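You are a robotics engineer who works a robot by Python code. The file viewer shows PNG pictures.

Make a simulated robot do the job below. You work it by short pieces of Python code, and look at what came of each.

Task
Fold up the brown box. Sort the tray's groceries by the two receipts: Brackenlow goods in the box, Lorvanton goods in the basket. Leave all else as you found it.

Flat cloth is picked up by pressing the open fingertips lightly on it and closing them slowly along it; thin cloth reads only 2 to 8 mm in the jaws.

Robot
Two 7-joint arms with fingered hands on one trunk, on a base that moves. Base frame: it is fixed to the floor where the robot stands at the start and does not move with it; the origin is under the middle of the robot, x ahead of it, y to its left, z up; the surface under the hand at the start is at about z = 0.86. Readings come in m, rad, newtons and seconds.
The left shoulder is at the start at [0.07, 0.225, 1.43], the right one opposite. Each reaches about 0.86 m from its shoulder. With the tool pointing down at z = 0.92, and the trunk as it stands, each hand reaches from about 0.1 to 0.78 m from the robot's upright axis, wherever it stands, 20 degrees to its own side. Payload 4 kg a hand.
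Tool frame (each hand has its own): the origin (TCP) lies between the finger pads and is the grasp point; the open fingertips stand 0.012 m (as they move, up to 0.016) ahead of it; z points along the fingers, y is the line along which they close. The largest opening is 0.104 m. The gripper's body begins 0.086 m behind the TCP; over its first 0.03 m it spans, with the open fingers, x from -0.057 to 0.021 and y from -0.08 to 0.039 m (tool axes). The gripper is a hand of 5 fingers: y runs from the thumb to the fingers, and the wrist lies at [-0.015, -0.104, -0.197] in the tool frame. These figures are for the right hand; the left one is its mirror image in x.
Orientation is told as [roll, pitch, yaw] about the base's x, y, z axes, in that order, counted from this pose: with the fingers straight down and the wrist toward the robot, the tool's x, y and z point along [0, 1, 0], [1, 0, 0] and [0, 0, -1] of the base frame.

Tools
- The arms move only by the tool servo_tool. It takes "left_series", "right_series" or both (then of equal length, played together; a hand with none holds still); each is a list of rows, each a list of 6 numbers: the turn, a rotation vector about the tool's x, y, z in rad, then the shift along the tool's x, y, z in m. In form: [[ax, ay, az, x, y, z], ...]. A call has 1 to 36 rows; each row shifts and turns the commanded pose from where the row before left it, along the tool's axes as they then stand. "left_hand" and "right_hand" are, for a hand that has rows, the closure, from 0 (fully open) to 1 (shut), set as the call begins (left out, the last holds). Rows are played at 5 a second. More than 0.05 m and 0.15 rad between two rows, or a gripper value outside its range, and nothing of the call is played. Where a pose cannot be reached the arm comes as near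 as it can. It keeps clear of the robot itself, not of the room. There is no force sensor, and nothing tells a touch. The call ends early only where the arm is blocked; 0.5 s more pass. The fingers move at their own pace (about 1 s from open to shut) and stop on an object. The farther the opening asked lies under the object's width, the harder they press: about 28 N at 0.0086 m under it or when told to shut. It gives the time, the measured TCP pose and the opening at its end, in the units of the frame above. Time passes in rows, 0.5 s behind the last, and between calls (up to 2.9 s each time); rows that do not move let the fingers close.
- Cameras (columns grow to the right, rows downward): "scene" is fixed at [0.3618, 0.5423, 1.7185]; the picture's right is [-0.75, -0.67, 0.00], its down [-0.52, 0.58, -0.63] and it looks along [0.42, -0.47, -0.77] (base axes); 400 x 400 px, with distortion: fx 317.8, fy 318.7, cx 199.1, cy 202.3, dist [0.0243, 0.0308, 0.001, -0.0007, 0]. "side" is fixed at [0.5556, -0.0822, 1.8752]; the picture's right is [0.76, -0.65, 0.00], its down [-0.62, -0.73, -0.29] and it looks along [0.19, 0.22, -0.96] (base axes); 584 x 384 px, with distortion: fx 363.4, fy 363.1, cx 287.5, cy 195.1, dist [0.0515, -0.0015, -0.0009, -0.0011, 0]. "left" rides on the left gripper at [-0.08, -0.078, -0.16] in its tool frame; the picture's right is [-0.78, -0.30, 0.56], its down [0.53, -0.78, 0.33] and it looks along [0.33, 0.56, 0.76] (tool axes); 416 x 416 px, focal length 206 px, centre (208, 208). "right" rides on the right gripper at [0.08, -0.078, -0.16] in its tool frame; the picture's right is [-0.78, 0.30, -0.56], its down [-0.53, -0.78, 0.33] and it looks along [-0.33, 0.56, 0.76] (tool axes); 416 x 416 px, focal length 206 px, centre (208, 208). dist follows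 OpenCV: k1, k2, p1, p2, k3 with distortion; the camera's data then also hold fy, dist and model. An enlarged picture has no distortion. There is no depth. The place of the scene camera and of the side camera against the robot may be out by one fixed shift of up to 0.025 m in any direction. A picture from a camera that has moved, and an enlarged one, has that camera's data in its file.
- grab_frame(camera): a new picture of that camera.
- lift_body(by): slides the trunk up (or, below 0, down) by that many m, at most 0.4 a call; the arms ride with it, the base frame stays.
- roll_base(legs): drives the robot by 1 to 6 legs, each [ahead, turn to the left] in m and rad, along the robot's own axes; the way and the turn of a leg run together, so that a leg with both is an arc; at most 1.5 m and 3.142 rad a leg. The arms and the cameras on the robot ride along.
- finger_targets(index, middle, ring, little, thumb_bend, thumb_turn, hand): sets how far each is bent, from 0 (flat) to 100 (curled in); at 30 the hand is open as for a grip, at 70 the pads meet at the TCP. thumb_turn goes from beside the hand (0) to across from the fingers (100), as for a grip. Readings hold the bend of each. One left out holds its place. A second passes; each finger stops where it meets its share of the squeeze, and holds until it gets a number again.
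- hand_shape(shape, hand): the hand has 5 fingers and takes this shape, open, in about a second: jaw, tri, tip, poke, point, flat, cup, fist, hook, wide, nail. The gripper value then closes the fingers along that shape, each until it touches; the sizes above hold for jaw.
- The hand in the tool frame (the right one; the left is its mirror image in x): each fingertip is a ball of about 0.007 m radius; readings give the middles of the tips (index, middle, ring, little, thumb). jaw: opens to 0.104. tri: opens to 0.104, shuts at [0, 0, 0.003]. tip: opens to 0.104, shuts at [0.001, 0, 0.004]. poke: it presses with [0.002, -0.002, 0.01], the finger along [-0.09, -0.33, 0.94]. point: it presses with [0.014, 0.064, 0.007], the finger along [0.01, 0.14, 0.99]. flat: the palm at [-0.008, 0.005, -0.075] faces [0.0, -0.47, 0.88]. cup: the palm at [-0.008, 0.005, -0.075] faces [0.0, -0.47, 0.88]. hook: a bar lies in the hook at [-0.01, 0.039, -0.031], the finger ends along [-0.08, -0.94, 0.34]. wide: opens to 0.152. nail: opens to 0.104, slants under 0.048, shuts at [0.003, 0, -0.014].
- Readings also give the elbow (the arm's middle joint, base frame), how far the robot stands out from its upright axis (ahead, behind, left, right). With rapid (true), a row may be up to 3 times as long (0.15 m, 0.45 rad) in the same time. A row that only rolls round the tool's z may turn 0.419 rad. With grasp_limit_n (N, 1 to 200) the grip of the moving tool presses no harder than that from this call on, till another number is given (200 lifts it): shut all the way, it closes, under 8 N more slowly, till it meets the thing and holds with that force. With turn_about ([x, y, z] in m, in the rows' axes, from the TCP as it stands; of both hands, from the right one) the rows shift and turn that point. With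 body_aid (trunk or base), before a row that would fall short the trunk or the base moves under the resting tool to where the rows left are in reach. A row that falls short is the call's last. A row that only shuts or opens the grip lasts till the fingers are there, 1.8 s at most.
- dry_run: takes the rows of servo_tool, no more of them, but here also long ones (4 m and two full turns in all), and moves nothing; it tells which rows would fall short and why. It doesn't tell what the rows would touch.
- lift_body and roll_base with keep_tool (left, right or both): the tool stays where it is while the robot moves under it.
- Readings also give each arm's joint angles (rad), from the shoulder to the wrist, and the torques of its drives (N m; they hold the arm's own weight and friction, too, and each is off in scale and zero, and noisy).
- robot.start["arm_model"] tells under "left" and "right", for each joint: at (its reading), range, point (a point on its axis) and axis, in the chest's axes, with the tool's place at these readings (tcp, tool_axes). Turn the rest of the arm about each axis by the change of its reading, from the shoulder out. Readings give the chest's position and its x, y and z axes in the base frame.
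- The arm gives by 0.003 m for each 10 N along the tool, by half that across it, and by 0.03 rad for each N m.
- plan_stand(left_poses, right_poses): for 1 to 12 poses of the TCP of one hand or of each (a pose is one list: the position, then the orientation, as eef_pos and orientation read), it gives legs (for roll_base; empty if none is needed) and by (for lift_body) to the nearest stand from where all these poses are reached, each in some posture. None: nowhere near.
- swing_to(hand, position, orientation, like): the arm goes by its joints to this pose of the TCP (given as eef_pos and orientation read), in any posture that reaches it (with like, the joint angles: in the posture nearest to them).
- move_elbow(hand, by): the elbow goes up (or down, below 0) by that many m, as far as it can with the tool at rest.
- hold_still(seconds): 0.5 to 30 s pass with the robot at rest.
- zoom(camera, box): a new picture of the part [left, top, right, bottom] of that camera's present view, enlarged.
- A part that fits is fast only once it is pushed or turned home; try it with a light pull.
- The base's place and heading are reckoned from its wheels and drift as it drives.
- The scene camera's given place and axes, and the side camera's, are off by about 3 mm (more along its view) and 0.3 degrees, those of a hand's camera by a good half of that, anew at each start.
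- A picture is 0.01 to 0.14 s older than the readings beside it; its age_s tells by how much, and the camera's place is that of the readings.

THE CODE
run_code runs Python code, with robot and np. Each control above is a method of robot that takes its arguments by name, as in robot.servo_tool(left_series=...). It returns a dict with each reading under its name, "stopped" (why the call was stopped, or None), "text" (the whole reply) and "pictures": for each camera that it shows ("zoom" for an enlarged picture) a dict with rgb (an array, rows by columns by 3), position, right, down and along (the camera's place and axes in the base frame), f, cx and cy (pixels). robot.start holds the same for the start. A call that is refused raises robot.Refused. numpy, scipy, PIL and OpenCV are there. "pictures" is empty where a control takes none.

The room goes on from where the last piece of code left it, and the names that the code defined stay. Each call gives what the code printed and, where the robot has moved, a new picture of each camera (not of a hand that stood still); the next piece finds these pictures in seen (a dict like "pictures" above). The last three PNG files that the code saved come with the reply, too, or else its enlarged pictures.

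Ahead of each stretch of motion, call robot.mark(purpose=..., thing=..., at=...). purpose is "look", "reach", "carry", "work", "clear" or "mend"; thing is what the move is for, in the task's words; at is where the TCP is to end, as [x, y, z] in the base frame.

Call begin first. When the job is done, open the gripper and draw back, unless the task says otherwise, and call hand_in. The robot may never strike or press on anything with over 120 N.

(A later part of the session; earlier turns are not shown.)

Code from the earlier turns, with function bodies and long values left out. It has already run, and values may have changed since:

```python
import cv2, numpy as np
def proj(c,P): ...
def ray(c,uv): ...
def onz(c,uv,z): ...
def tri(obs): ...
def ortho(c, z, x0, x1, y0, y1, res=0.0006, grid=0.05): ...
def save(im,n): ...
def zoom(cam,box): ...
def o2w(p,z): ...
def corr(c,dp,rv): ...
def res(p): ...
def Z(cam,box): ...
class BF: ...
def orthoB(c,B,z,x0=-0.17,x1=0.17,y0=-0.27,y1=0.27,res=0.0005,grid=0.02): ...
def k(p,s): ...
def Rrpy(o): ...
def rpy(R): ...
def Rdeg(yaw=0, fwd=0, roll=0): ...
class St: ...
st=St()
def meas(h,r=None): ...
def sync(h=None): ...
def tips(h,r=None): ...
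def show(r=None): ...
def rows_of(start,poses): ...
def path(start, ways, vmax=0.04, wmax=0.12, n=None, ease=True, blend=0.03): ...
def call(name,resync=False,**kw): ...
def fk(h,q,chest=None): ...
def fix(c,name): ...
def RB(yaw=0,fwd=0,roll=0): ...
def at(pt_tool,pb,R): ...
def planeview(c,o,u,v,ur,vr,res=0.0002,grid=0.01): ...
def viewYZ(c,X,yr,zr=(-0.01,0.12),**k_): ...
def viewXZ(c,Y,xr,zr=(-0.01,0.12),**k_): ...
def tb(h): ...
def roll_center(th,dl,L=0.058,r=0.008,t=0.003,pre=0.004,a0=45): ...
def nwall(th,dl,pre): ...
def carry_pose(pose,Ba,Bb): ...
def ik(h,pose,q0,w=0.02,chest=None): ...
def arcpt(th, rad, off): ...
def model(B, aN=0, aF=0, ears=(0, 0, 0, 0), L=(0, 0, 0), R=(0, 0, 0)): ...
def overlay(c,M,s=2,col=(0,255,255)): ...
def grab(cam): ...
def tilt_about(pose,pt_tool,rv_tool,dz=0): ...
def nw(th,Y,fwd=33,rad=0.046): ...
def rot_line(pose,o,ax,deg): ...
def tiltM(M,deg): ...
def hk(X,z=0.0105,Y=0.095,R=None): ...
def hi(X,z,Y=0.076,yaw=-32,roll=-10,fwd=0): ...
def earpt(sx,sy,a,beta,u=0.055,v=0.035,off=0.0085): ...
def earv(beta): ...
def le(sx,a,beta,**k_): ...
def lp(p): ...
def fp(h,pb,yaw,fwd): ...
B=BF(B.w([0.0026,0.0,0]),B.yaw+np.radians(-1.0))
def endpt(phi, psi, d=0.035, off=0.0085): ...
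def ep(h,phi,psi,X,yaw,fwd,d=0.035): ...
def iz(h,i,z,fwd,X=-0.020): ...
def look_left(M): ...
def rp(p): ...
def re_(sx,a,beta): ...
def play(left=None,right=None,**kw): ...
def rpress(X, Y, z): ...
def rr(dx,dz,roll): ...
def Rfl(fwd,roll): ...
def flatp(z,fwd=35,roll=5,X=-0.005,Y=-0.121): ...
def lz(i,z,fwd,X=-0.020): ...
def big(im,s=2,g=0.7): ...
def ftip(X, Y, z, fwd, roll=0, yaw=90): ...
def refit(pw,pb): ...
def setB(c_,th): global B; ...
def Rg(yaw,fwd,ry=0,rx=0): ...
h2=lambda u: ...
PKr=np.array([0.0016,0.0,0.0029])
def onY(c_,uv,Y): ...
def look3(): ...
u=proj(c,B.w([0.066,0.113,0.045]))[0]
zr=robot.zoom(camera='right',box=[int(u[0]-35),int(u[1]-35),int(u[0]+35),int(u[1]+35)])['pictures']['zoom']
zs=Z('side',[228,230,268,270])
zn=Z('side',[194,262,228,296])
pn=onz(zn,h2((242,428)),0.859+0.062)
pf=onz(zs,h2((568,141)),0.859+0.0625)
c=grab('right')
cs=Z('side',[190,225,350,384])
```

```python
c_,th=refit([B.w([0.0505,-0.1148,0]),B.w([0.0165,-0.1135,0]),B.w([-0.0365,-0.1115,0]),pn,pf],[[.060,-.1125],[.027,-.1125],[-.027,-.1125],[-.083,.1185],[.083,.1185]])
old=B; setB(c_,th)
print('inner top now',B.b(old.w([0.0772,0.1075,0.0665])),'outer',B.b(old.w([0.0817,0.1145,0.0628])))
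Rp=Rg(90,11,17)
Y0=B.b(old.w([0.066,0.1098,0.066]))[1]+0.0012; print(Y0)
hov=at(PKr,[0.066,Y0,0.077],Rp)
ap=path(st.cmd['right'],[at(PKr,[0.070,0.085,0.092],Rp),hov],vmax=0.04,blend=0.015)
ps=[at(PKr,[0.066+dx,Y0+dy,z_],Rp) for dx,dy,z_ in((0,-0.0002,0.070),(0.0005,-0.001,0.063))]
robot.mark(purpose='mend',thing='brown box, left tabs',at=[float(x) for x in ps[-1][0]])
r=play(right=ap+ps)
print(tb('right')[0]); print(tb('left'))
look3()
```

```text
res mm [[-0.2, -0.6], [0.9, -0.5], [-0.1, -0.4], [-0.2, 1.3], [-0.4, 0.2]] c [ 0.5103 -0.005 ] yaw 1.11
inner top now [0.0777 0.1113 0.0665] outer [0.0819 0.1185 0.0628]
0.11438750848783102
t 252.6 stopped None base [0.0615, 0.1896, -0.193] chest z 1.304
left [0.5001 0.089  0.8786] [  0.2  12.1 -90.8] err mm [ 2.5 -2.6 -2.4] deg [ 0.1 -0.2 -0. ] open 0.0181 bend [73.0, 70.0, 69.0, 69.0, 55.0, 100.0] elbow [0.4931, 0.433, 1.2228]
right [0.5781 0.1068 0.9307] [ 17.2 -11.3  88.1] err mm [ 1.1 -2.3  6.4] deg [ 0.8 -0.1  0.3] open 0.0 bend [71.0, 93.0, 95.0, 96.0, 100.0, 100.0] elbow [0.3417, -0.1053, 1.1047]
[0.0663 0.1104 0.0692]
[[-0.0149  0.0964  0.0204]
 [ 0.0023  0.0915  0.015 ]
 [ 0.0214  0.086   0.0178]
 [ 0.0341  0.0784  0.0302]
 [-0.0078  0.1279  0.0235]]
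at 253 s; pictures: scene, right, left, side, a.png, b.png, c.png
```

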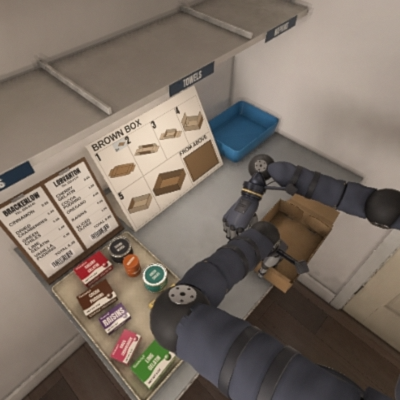

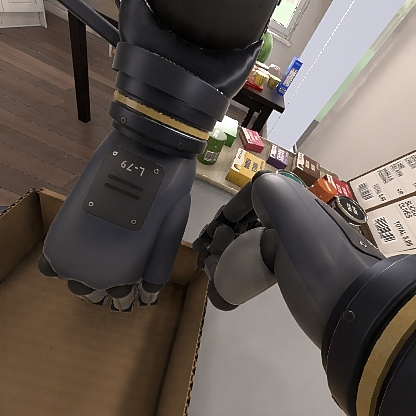

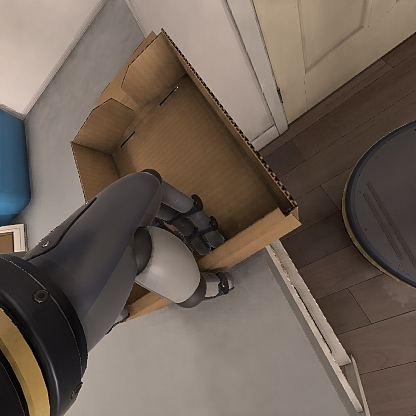

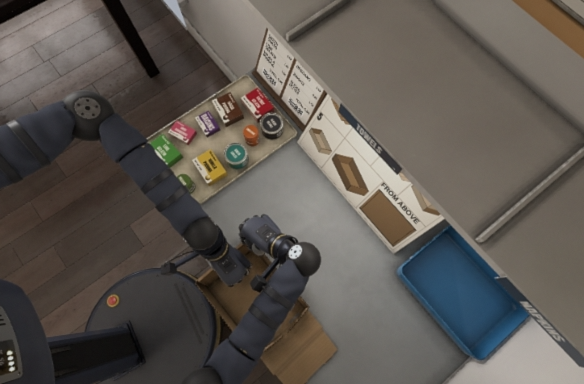

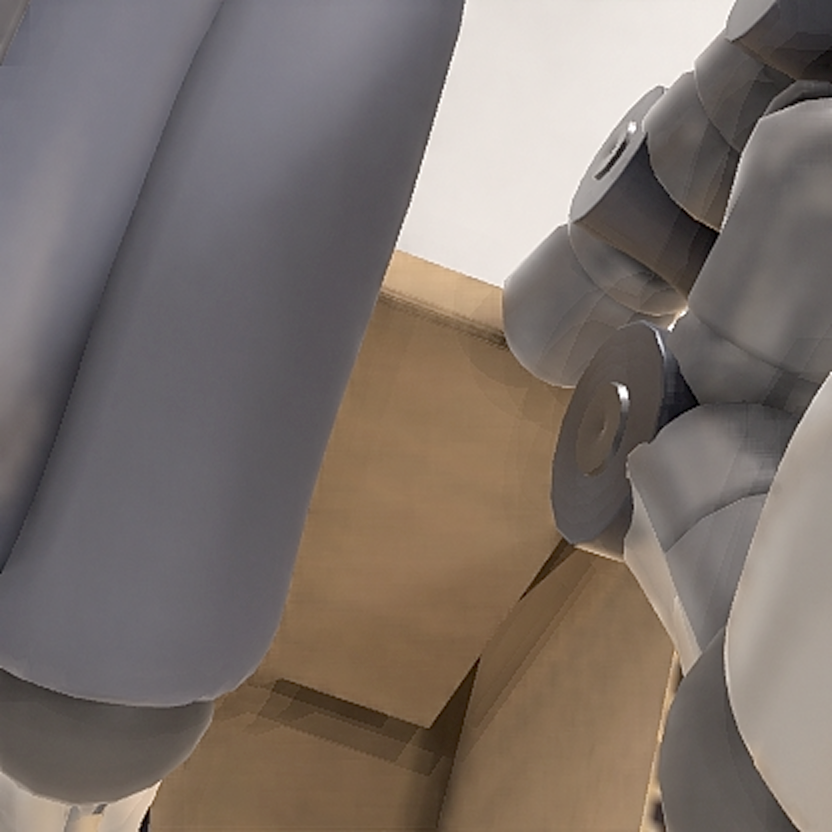

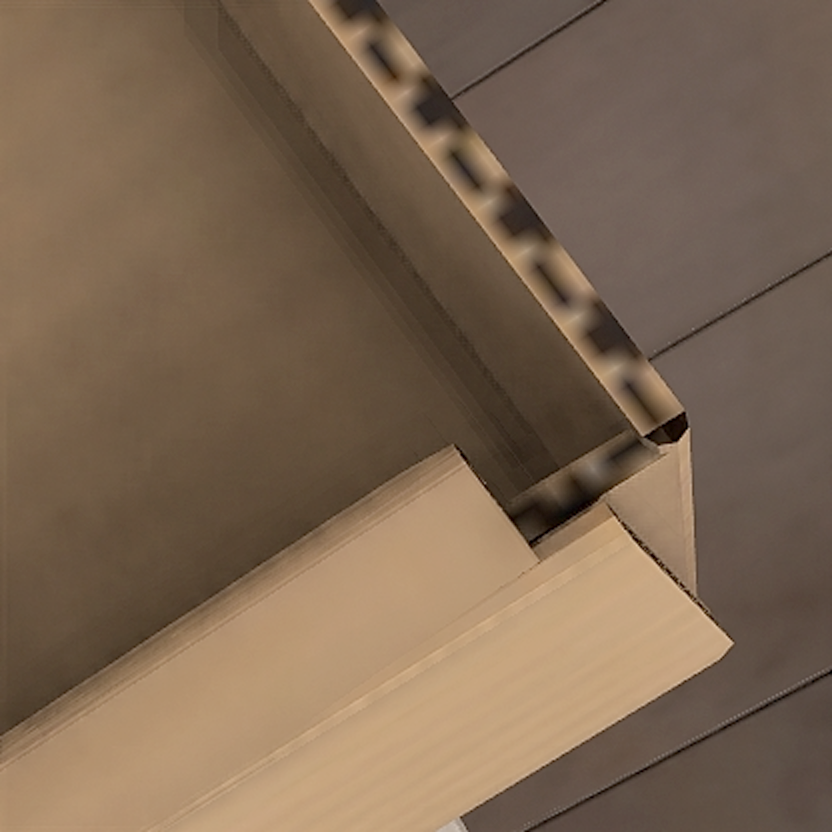

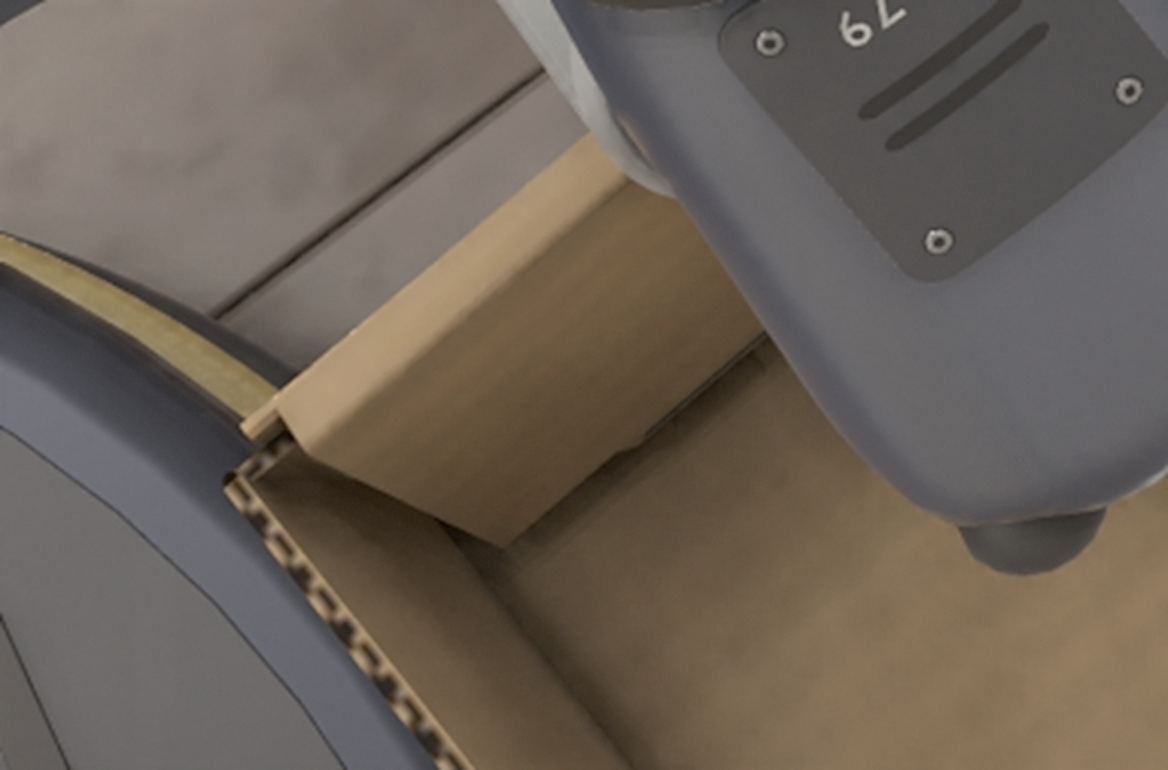

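```python
r=call('finger_targets',index=82,middle=82,hand='left'); show()
print([l for l in r['text'].split('\n') if not l.startswith(('left_','right_','chest'))])
print(tb('right')[0]); print(tb('left'))
look3()
```

```text
t 254.8 stopped None base [0.0615, 0.1896, -0.193] chest z 1.3038
left [0.498  0.0904 0.8795] [  0.2  12.1 -90.8] err mm [ 0.4 -1.2 -1.5] deg [ 0.1 -0.2 -0. ] open 0.0125 bend [77.0, 77.0, 69.0, 69.0, 58.0, 100.0] elbow [0.4931, 0.4342, 1.2234]
right [0.5786 0.1078 0.9314] [ 17.2 -11.3  88.1] err mm [ 1.6 -1.3  7.1] deg [ 0.8 -0.1  0.3] open 0.0 bend [71.0, 93.0, 95.0, 96.0, 100.0, 100.0] elbow [0.3417, -0.1053, 1.1047]
['t: 254.8', 'trunk travel left (down, up): [-0.8, 0.14]', 'robot x, y, heading: [0.0615, 0.1896, -0.193]', 'stands out: [0.672, 0.27, 0.392, 0.315]']
[0.0677 0.1127 0.0702]
[[-0.0151  0.1034  0.0298]
 [-0.0003  0.1019  0.0299]
 [ 0.0193  0.0874  0.0187]
 [ 0.032   0.0799  0.0311]
 [-0.0085  0.1295  0.0247]]
at 255 s; pictures: scene, left, side, a.png, b.png, c.png
```

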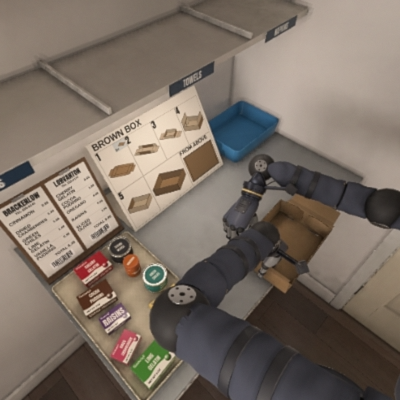

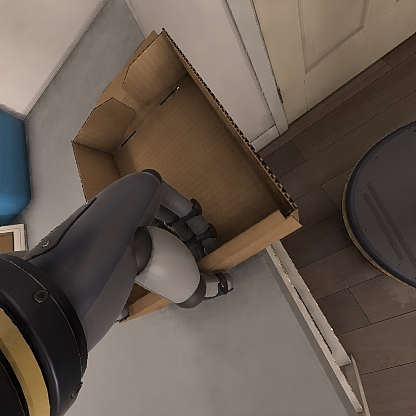

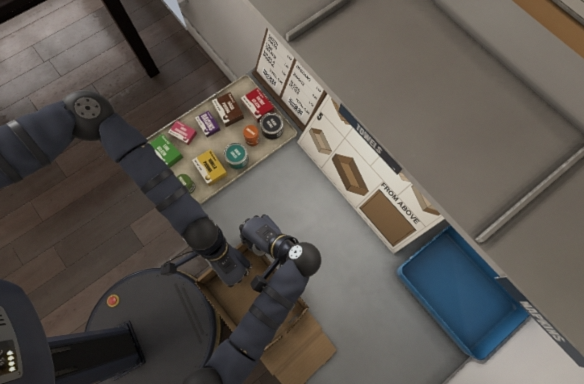

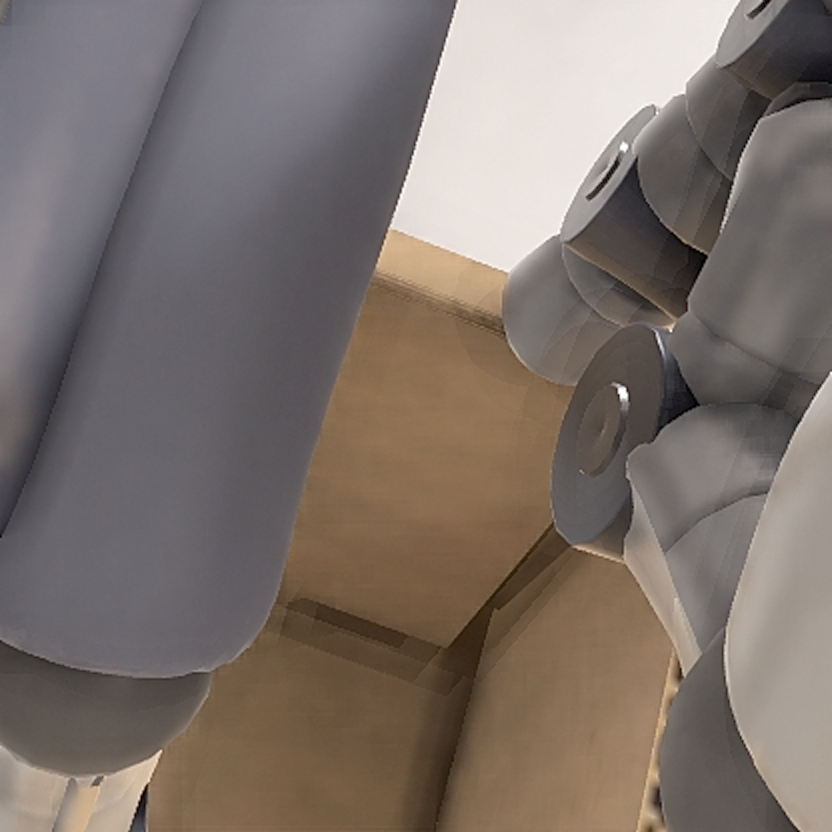

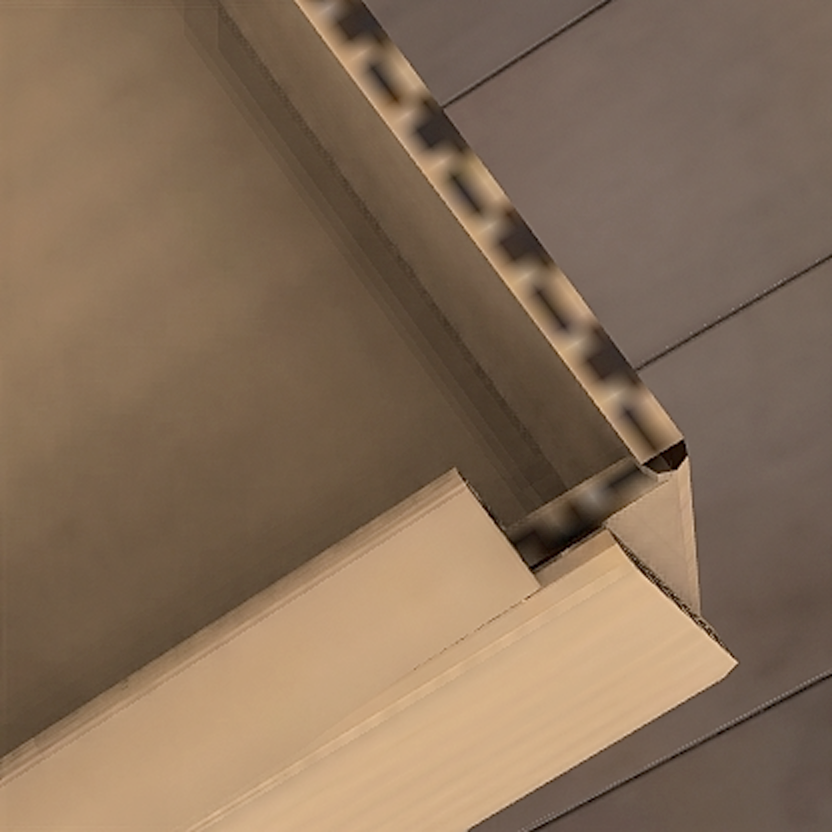

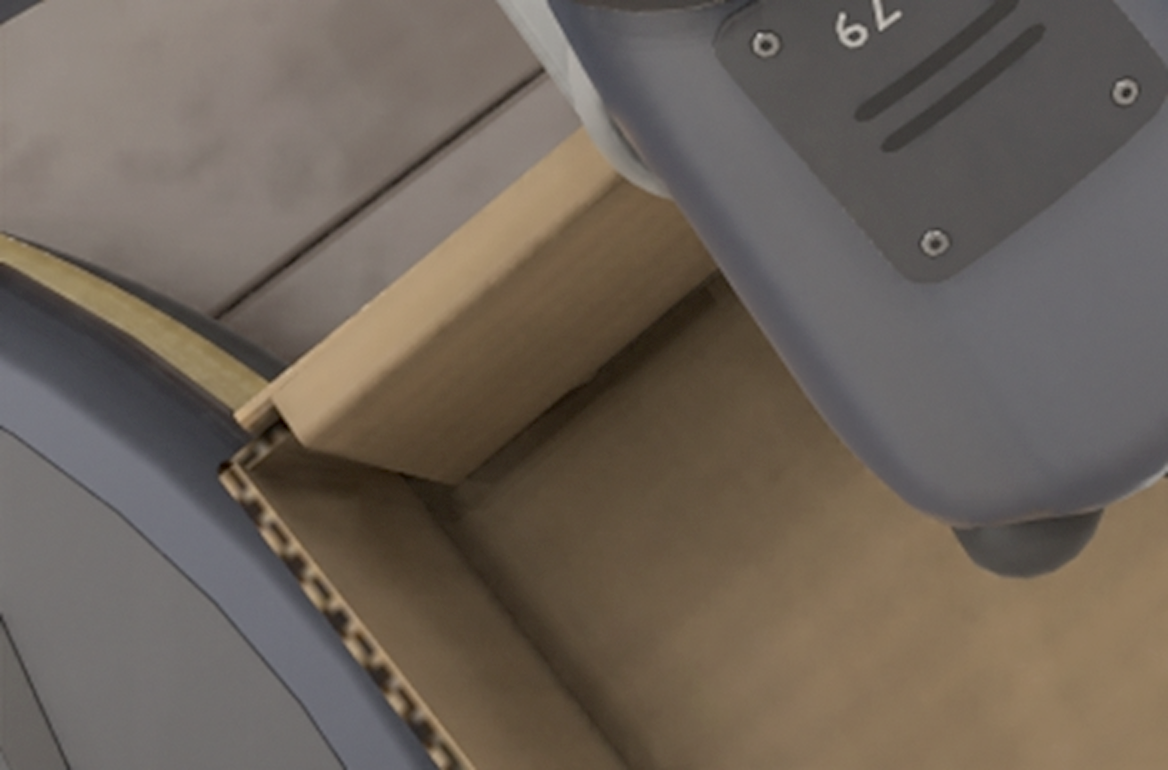

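```python
r=call('finger_targets',index=86,middle=86,ring=86,hand='left'); show()
print([l for l in r['text'].split('\n') if not l.startswith(('left_','right_','chest'))])
print(tb('right')[0]); print(tb('left'))
look3()
```

```text
t 256.1 stopped None base [0.0615, 0.1896, -0.193] chest z 1.3056
left [0.4979 0.0909 0.8794] [  0.1  12.1 -91. ] err mm [ 0.3 -0.7 -1.6] deg [ 0.1 -0.1 -0.3] open 0.0157 bend [79.0, 83.0, 79.0, 69.0, 58.0, 100.0] elbow [0.4931, 0.4342, 1.2234]
right [0.5795 0.108  0.9302] [ 17.4 -11.2  87.9] err mm [ 2.5 -1.1  5.9] deg [0.7 0.  0. ] open 0.0 bend [70.0, 93.0, 95.0, 96.0, 100.0, 100.0] elbow [0.3417, -0.1053, 1.1047]
['t: 256.1', 'trunk travel left (down, up): [-0.8, 0.14]', 'robot x, y, heading: [0.0615, 0.1896, -0.193]', 'stands out: [0.672, 0.27, 0.393, 0.315]']
[0.0679 0.1149 0.0686]
[[-0.0149  0.1036  0.0334]
 [-0.0019  0.1049  0.0436]
 [ 0.0136  0.105   0.0402]
 [ 0.0319  0.0802  0.0309]
 [-0.0069  0.1327  0.0256]]
at 256 s; pictures: scene, left, side, a.png, b.png, c.png
```

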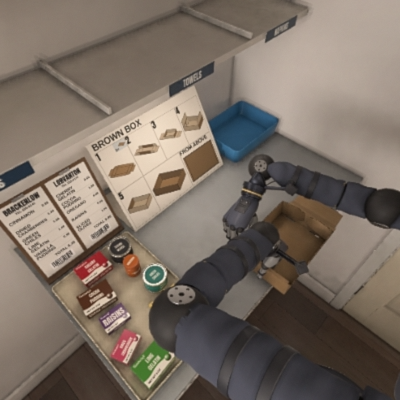

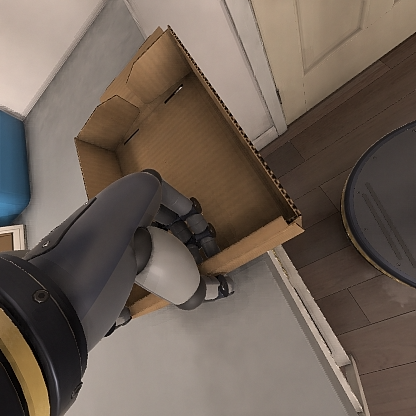

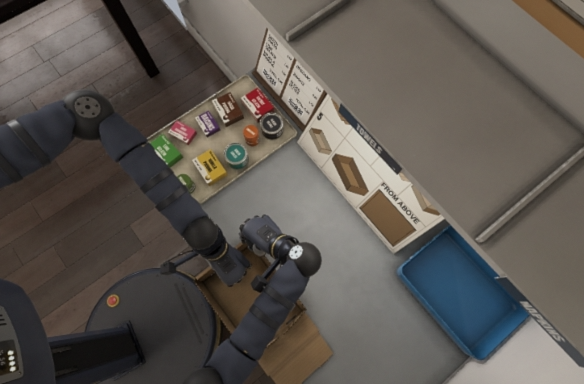

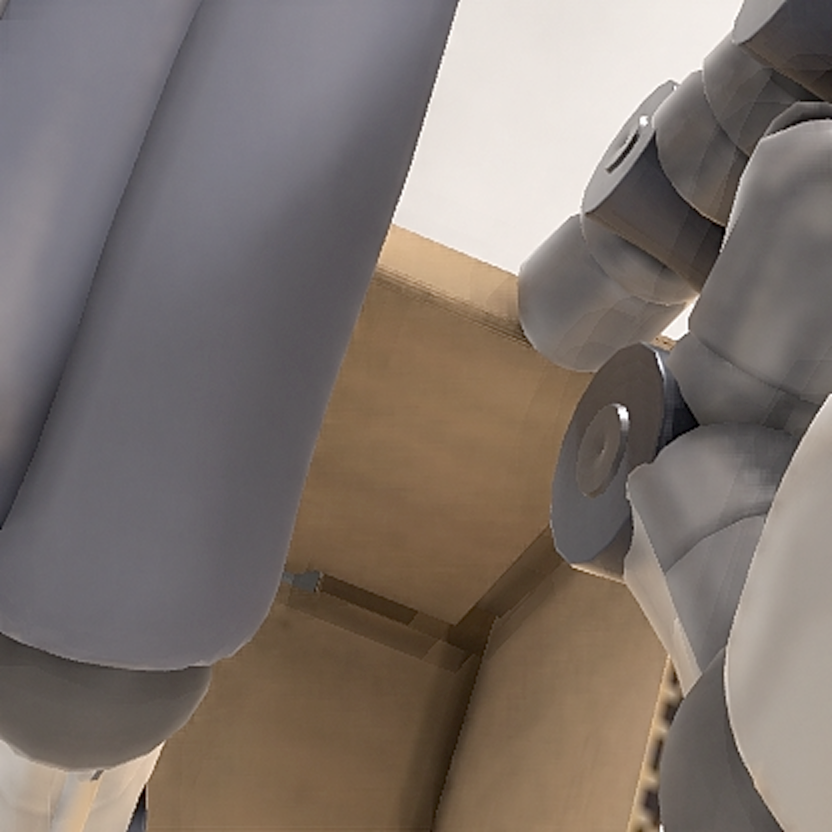

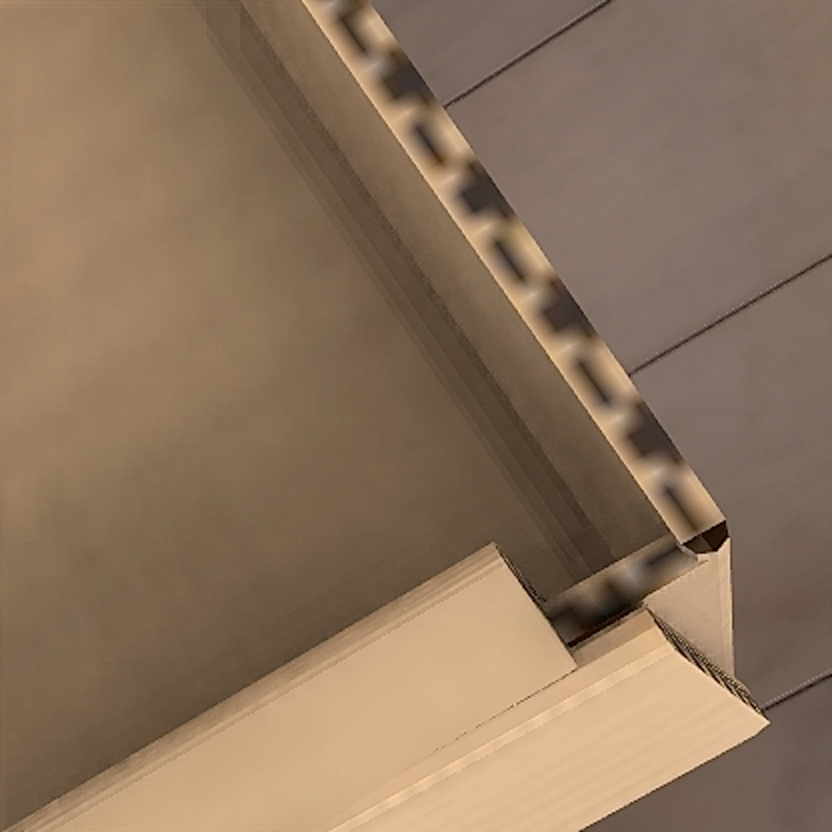

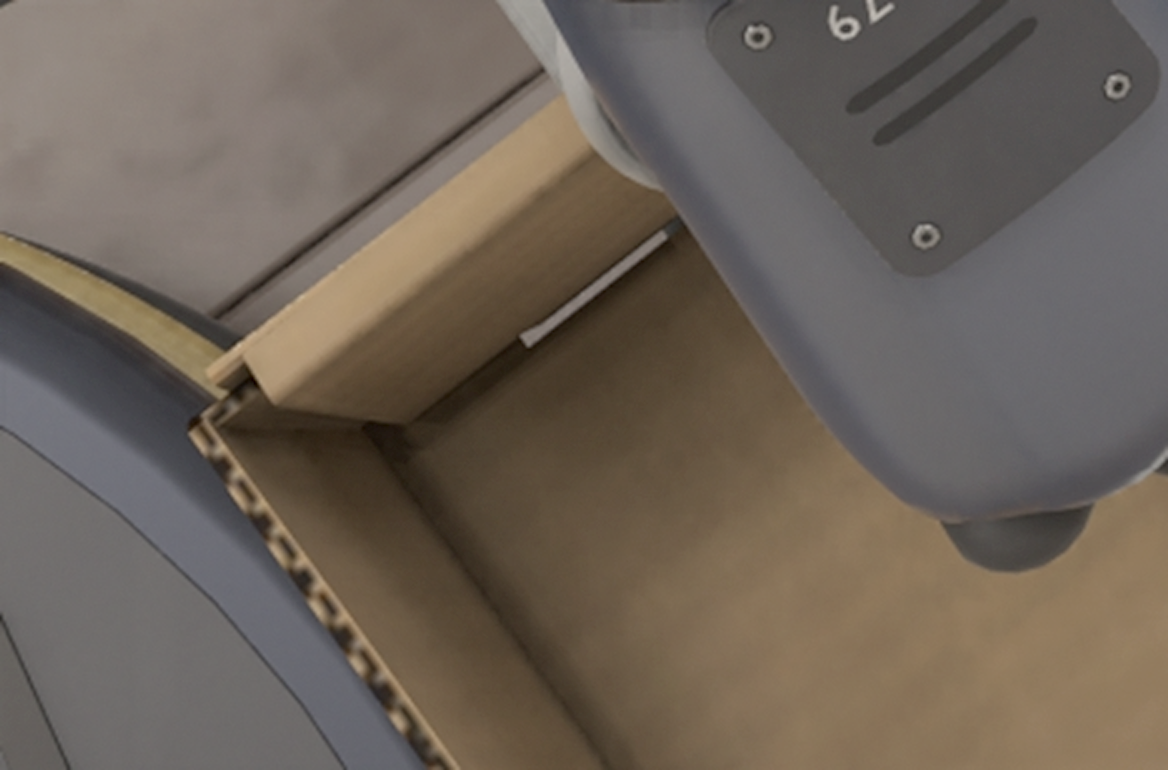

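```python
ps=[at(PKr,[0.066+dx,Y0+dy,z_],Rp) for dx,dy,z_ in((0.001,-0.001,0.057),(0.002,-0.002,0.051))]
r=play(right=ps,quiet=True); print(tb('right')[0])
r=call('finger_targets',index=68,middle=68,ring=68,hand='left'); show()
print([l for l in r['text'].split('\n') if not l.startswith(('left_','right_','chest'))])
print(tb('right')[0]); print(tb('left'))
c=grab('right'); u=proj(c,B.w([0.060,0.113,0.004]))[0]
z1=robot.zoom(camera='right',box=[int(u[0]-17),int(u[1]-17),int(u[0]+17),int(u[1]+17)])['pictures']['zoom']; save(big(z1['rgb'],2,0.55),'a.png')
zl=robot.zoom(camera='left',box=[245,180,315,250])['pictures']['zoom']; save(big(zl['rgb']),'b.png')
zs=Z('side',[194,262,228,296]); save(big(zs['rgb']),'c.png')
```

```text
[0.0679 0.1136 0.0676]
t 259.0 stopped None base [0.0615, 0.1896, -0.193] chest z 1.3036
left [0.497  0.0904 0.8795] [  0.3  12.  -90.9] err mm [-0.6 -1.2 -1.5] deg [ 0.  -0.3 -0.1] open 0.0315 bend [69.0, 70.0, 70.0, 69.0, 55.0, 100.0] elbow [0.4936, 0.4308, 1.2206]
right [0.5791 0.112  0.9281] [ 16.8 -11.8  88.1] err mm [ 0.6  3.8 15.8] deg [ 1.3 -0.5  0.2] open 0.0 bend [72.0, 93.0, 95.0, 96.0, 100.0, 100.0] elbow [0.3459, -0.1008, 1.1098]
['t: 259.0', 'trunk travel left (down, up): [-0.8, 0.14]', 'robot x, y, heading: [0.0615, 0.1896, -0.193]', 'stands out: [0.671, 0.27, 0.392, 0.309]']
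[0.0675 0.1141 0.0672]
[[-0.0174  0.0873  0.0163]
 [-0.0001  0.0902  0.0161]
 [ 0.0154  0.0869  0.0195]
 [ 0.031   0.0798  0.0312]
 [-0.008   0.1323  0.0257]]
at 259 s; pictures: scene, right, left, side, a.png, b.png, c.png
```

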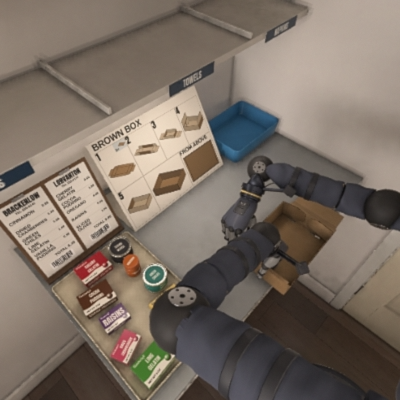

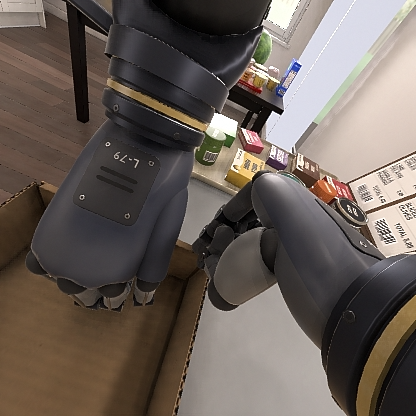

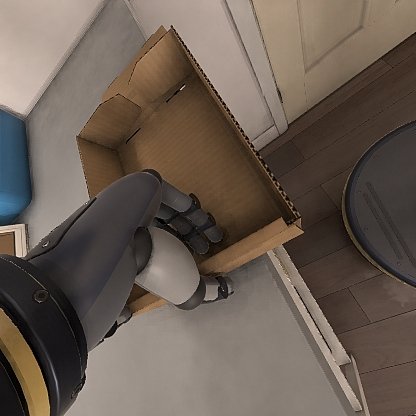

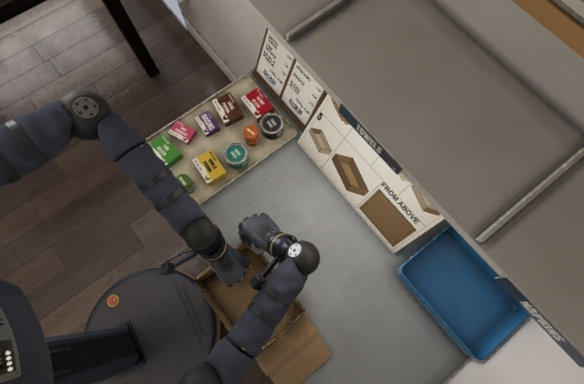

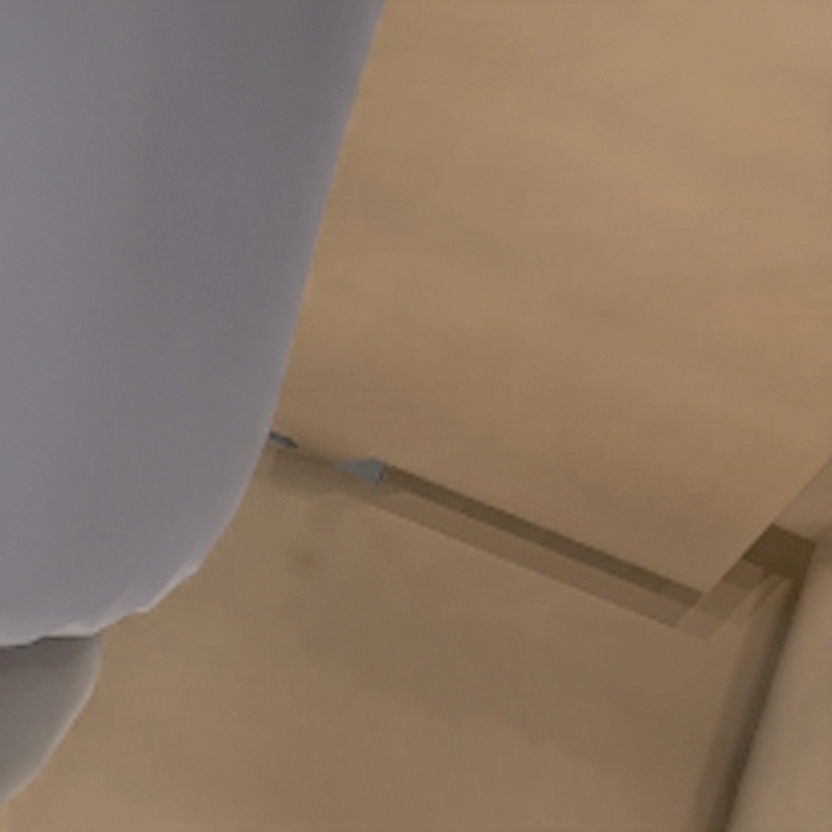

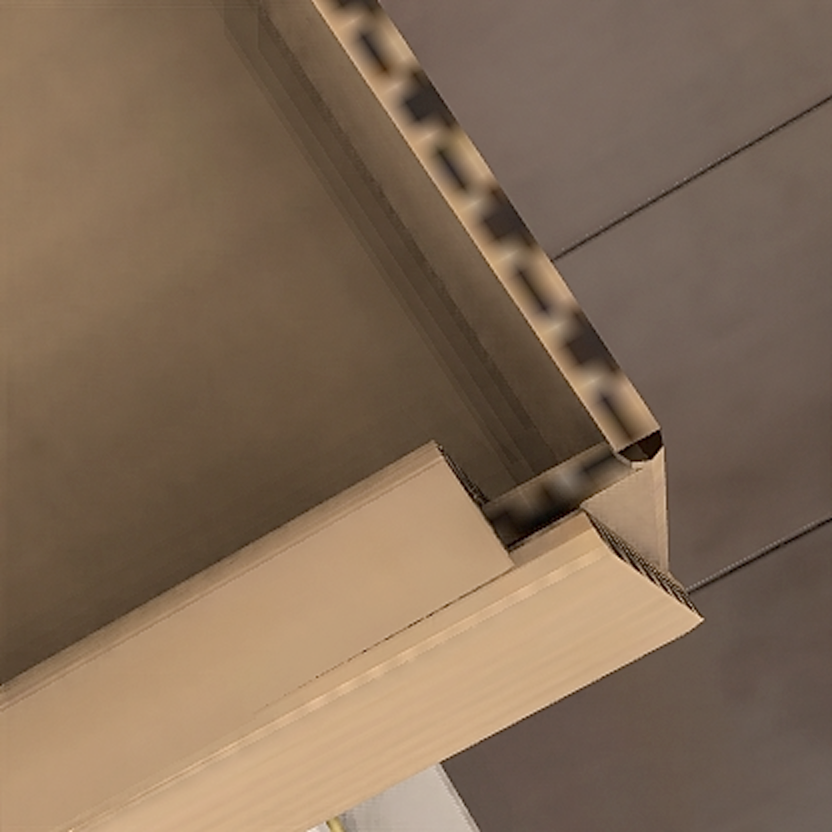

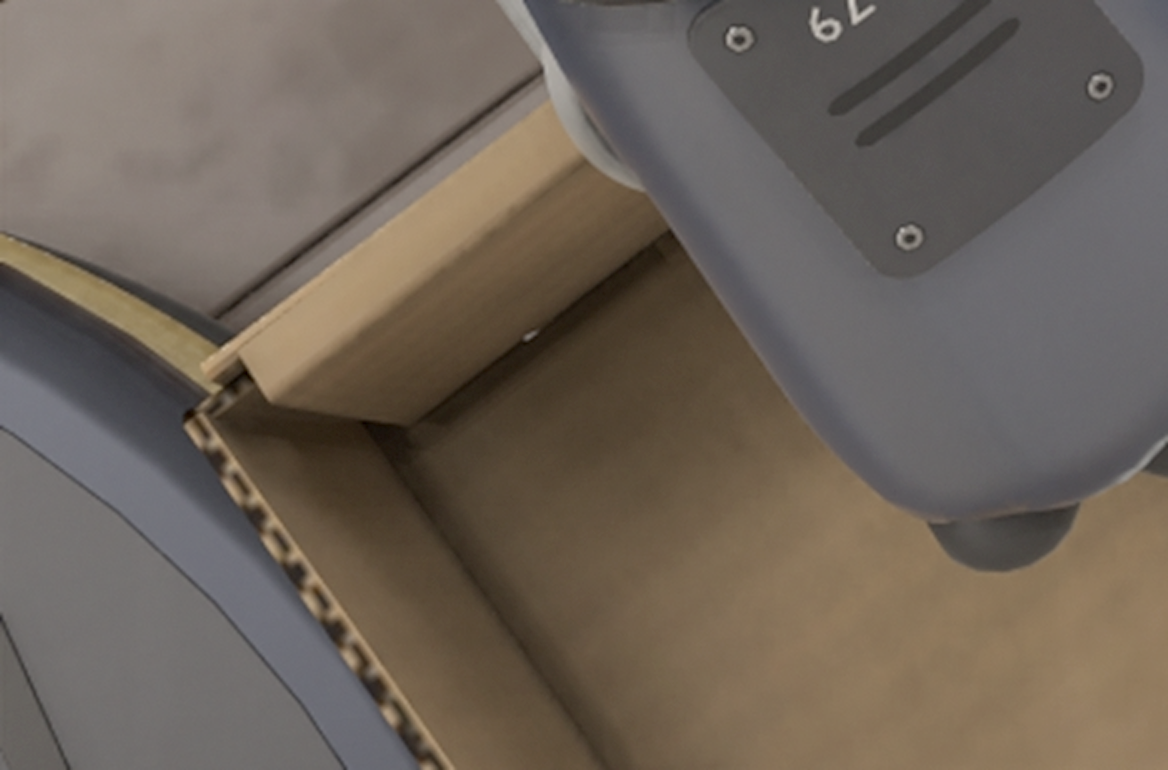

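```python
zn=Z('side',[190,256,230,296]); save(big(zn['rgb']),'a.png')
zl=robot.zoom(camera='left',box=[245,180,315,250])['pictures']['zoom']
cl=grab('left'); save(orthoB(cl,B,0.003,x0=-0.11,x1=0.11,y0=-0.16,y1=0.15,res=0.0003,grid=0.02),'b.png')
zs=Z('side',[194,262,228,296])
for nm,a_,b_ in(('inner top',(437,441),(270,400)),('strip outer',(512,567),(240,358)),('outer top',(595,530),(203,367))):
    p,e=tri([(zl,h2(a_)),(zs,h2(b_))]); print(nm,np.round(B.b(p),4),np.round(e,4),np.round(B.b(onz(zl,h2(a_),0.859+0.062)),4),np.round(B.b(onz(zs,h2(b_),0.859+0.062)),4))
print(st.r['left_fingertips'])
cs=Z('side',[190,225,350,384]); save(orthoB(cs,B,0.003,x0=-0.13,x1=0.11,y0=-0.27,y1=0.15,res=0.0004,grid=0.02),'c.png')
```

```text
inner top [-0.0799  0.1158  0.0662] [0.002 0.002] [-0.0814  0.114   0.062 ] [-0.0787  0.1176  0.062 ]
strip outer [-0.0796  0.1224  0.0631] [0.0016 0.0016] [-0.0809  0.1214  0.062 ] [-0.0784  0.1234  0.062 ]
outer top [-0.0835  0.1235  0.066 ] [0.0021 0.0021] [-0.0852  0.1219  0.062 ] [-0.0821  0.1253  0.062 ]
[[-0.0057, 0.0092, 0.0023], [0.0115, 0.0058, 0.0033], [0.0271, 0.0078, -0.0005], [0.043, 0.0118, -0.0132], [0.0022, -0.037, 0.0026]]
at 259 s; pictures: a.png, b.png, c.png
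```

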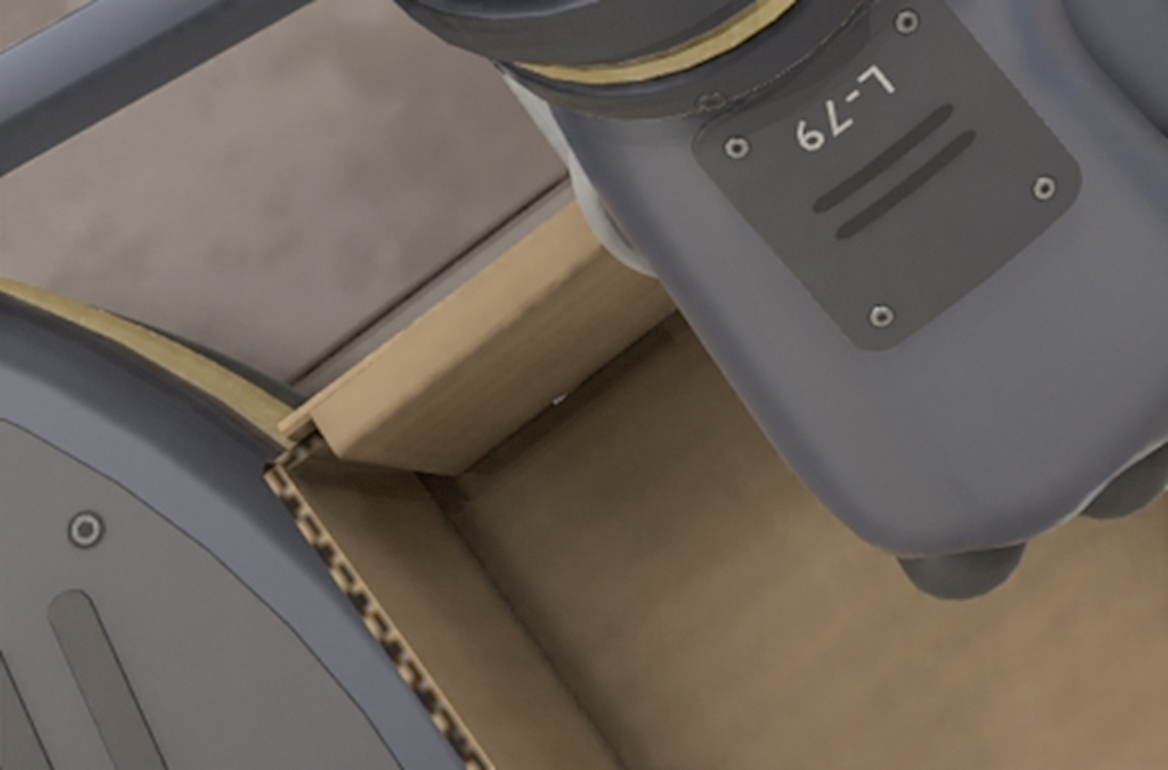

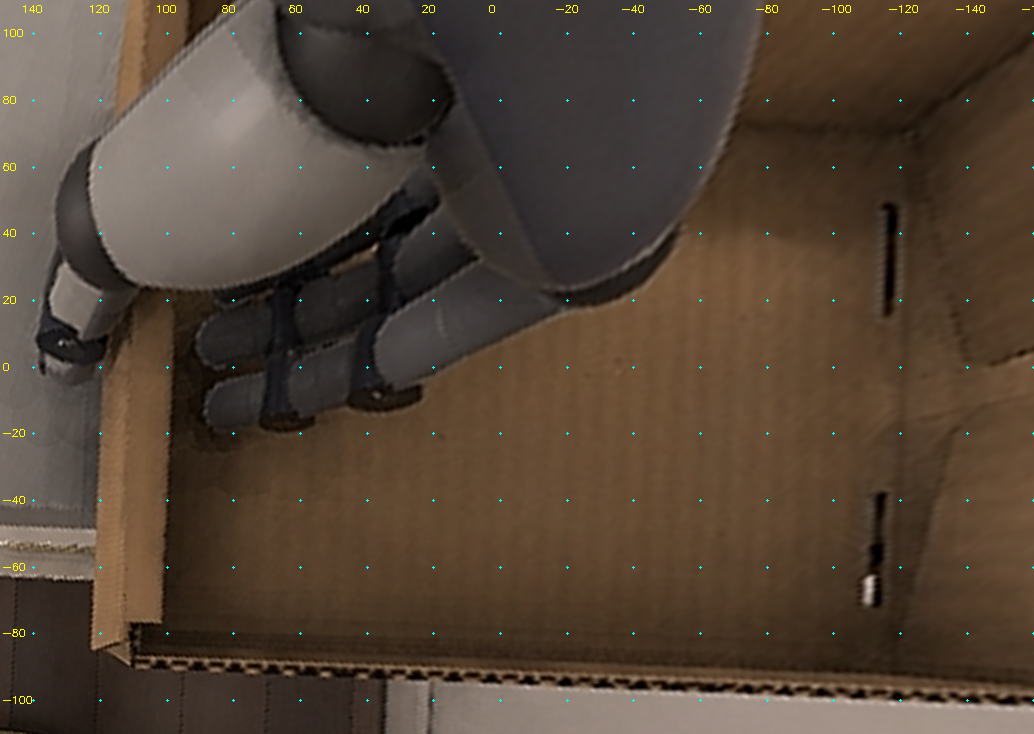

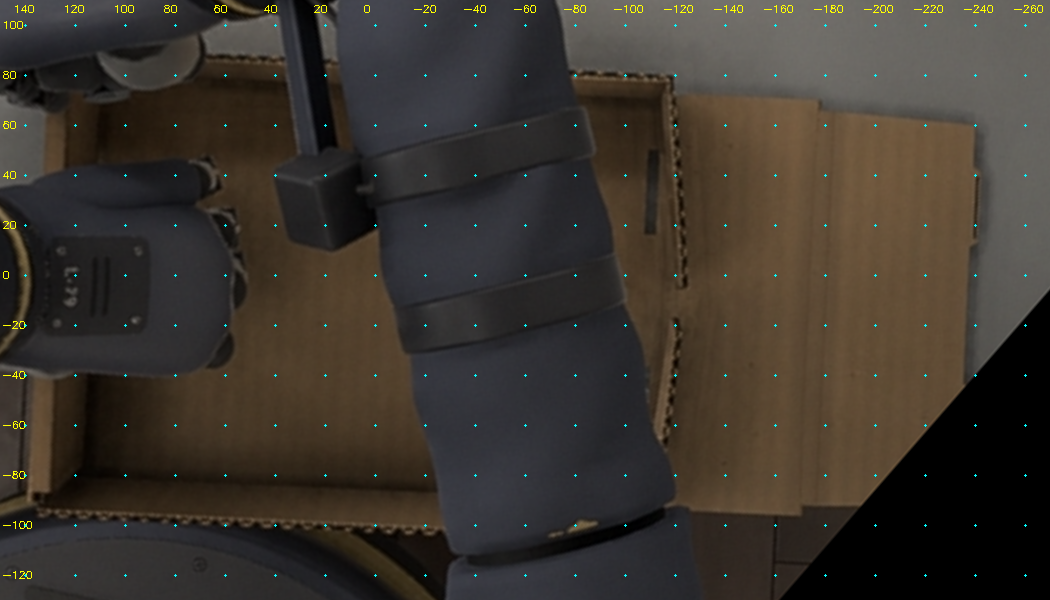

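```python
old=B
c_,th=refit([B.w([0.0500,-0.1115,0]),B.w([0.0165,-0.1105,0]),B.w([-0.0835,0.1230,0]),B.w([-0.097,-0.1705,0]),B.w([0.070,-0.1775,0])],[[.060,-.1125],[.027,-.1125],[-.083,.1185],[-.083,-.177],[.083,-.177]])
setB(c_,th); print('inner crease by touch',B.b(old.w([-0.010,0.1128,0.062]))); print(tb('left'),tb('right')[0])
FL=np.array(st.r['left_fingertips']); FM=(FL[0]+FL[1])/2
Yc=B.b(old.w([-0.010,0.1128,0.062]))[1]+0.0012
Rl=RB(-90,6)
def lt(dy,z,X=-0.017): return at(FM,[X,Yc+dy,z],Rl)
up=path(st.cmd['left'],[at(FM,[-0.013,0.097,0.055],RB(-90,-4)),at(FM,[-0.015,0.101,0.082],RB(-90,2)),lt(0.002,0.081)],vmax=0.03,blend=0.008)
dn=[lt(0.0022,0.073),lt(0.003,0.067),lt(0.0048,0.061),lt(0.0065,0.056)]
for p,R in up+dn: print(np.round(B.b(p+R@FL[1]),4),np.round(B.b(p+R@FL[4]),4))
play(left=up+dn,dry=True)
```

```text
res mm [[-0.5, -0.7], [0.0, -0.4], [-0.4, 1.5], [1.0, -0.3], [-0.1, -0.1]] c [ 0.5044 -0.0025] yaw -1.24
inner crease by touch [-0.0087  0.1099  0.062 ]
[[-0.0151  0.0841  0.0163]
 [ 0.0021  0.0878  0.0161]
 [ 0.0177  0.0851  0.0195]
 [ 0.0336  0.0786  0.0312]
 [-0.0074  0.1294  0.0257]] [0.0687 0.1143 0.0672]
[0.0005 0.0919 0.0288] [-0.009   0.134   0.0366]
[-0.0034  0.0973  0.0493] [-0.0127  0.1399  0.0538]
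[-0.0056  0.1011  0.0704] [-0.0149  0.1438  0.0715]
[-0.0076  0.1097  0.0808] [-0.0169  0.1524  0.0783]
[-0.0084  0.1147  0.0803] [-0.0177  0.1574  0.0765]
[-0.0084  0.1149  0.0723] [-0.0177  0.1576  0.0685]
[-0.0084  0.1157  0.0663] [-0.0177  0.1584  0.0625]
[-0.0084  0.1175  0.0603] [-0.0177  0.1602  0.0565]
[-0.0084  0.1192  0.0553] [-0.0177  0.1619  0.0515]
every row is in reach
left fingertips at the last pose, as now bent (base frame): [[0.481, 0.112, 0.914], [0.499, 0.115, 0.913], [0.514, 0.114, 0.917], [0.53, 0.11, 0.93], [0.49, 0.158, 0.909]]
at 259 s; pictures: scene, side
```

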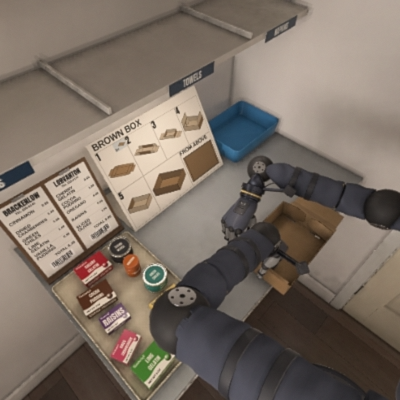

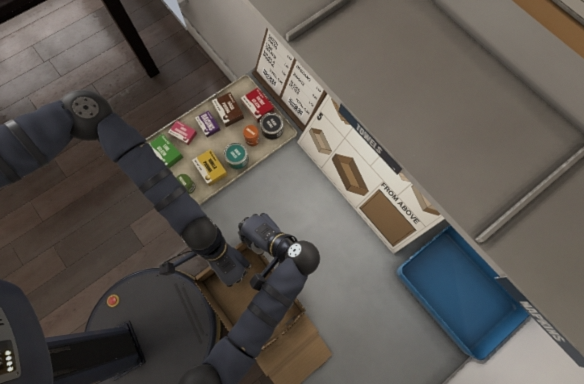

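```python
Yc=0.1122
up=path(st.cmd['left'],[at(FM,[-0.013,0.097,0.055],RB(-90,-4)),at(FM,[-0.015,0.101,0.082],RB(-90,2)),lt(0.0015,0.081)],vmax=0.03,blend=0.008)
dn=[lt(0.0015,0.073),lt(0.002,0.067),lt(0.0035,0.061),lt(0.005,0.056)]
robot.mark(purpose='mend',thing='brown box, top of the left wall',at=[float(x) for x in dn[-1][0]])
r=play(left=up+dn)
print(tb('left'),tb('right')[0]); print(r['left_joint torques'])
c=grab('right'); u=proj(c,B.w([0.0,0.113,0.04]))[0]
z1=robot.zoom(camera='right',box=[max(0,int(u[0]-90)),int(u[1]-90),max(0,int(u[0]-90))+180,int(u[1]+90)])['pictures']['zoom']; save(big(z1['rgb'],2,0.6),'a.png')
zl=robot.zoom(camera='left',box=[150,170,290,310])['pictures']['zoom']; save(big(zl['rgb']),'b.png')
```

```text
t 261.3 stopped None base [0.0615, 0.1896, -0.193] chest z 1.3048
left [0.4866 0.1169 0.9294] [  1.2  -6.9 -91.6] err mm [-0.6 -6.  12.4] deg [-0.9 -1.2 -0.2] open 0.0327 bend [66.0, 71.0, 68.0, 69.0, 54.0, 100.0] elbow [0.468, 0.5309, 1.2209]
right [0.579  0.1119 0.9281] [ 16.7 -11.7  88.1] err mm [ 0.5  3.7 15.8] deg [ 1.2 -0.6  0.2] open 0.0 bend [72.0, 93.0, 95.0, 96.0, 100.0, 100.0] elbow [0.3472, -0.0986, 1.1066]
[[-0.0259  0.1088  0.0661]
 [-0.0092  0.1113  0.0703]
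 [ 0.0072  0.1089  0.0723]
 [ 0.0223  0.1087  0.0858]
 [-0.0179  0.1554  0.0634]] [0.0686 0.1142 0.0672]
[7.19, 3.81, -1.79, -1.85, -0.62, -2.3, -0.25]
at 261 s; pictures: scene, left, side, a.png, b.png
```

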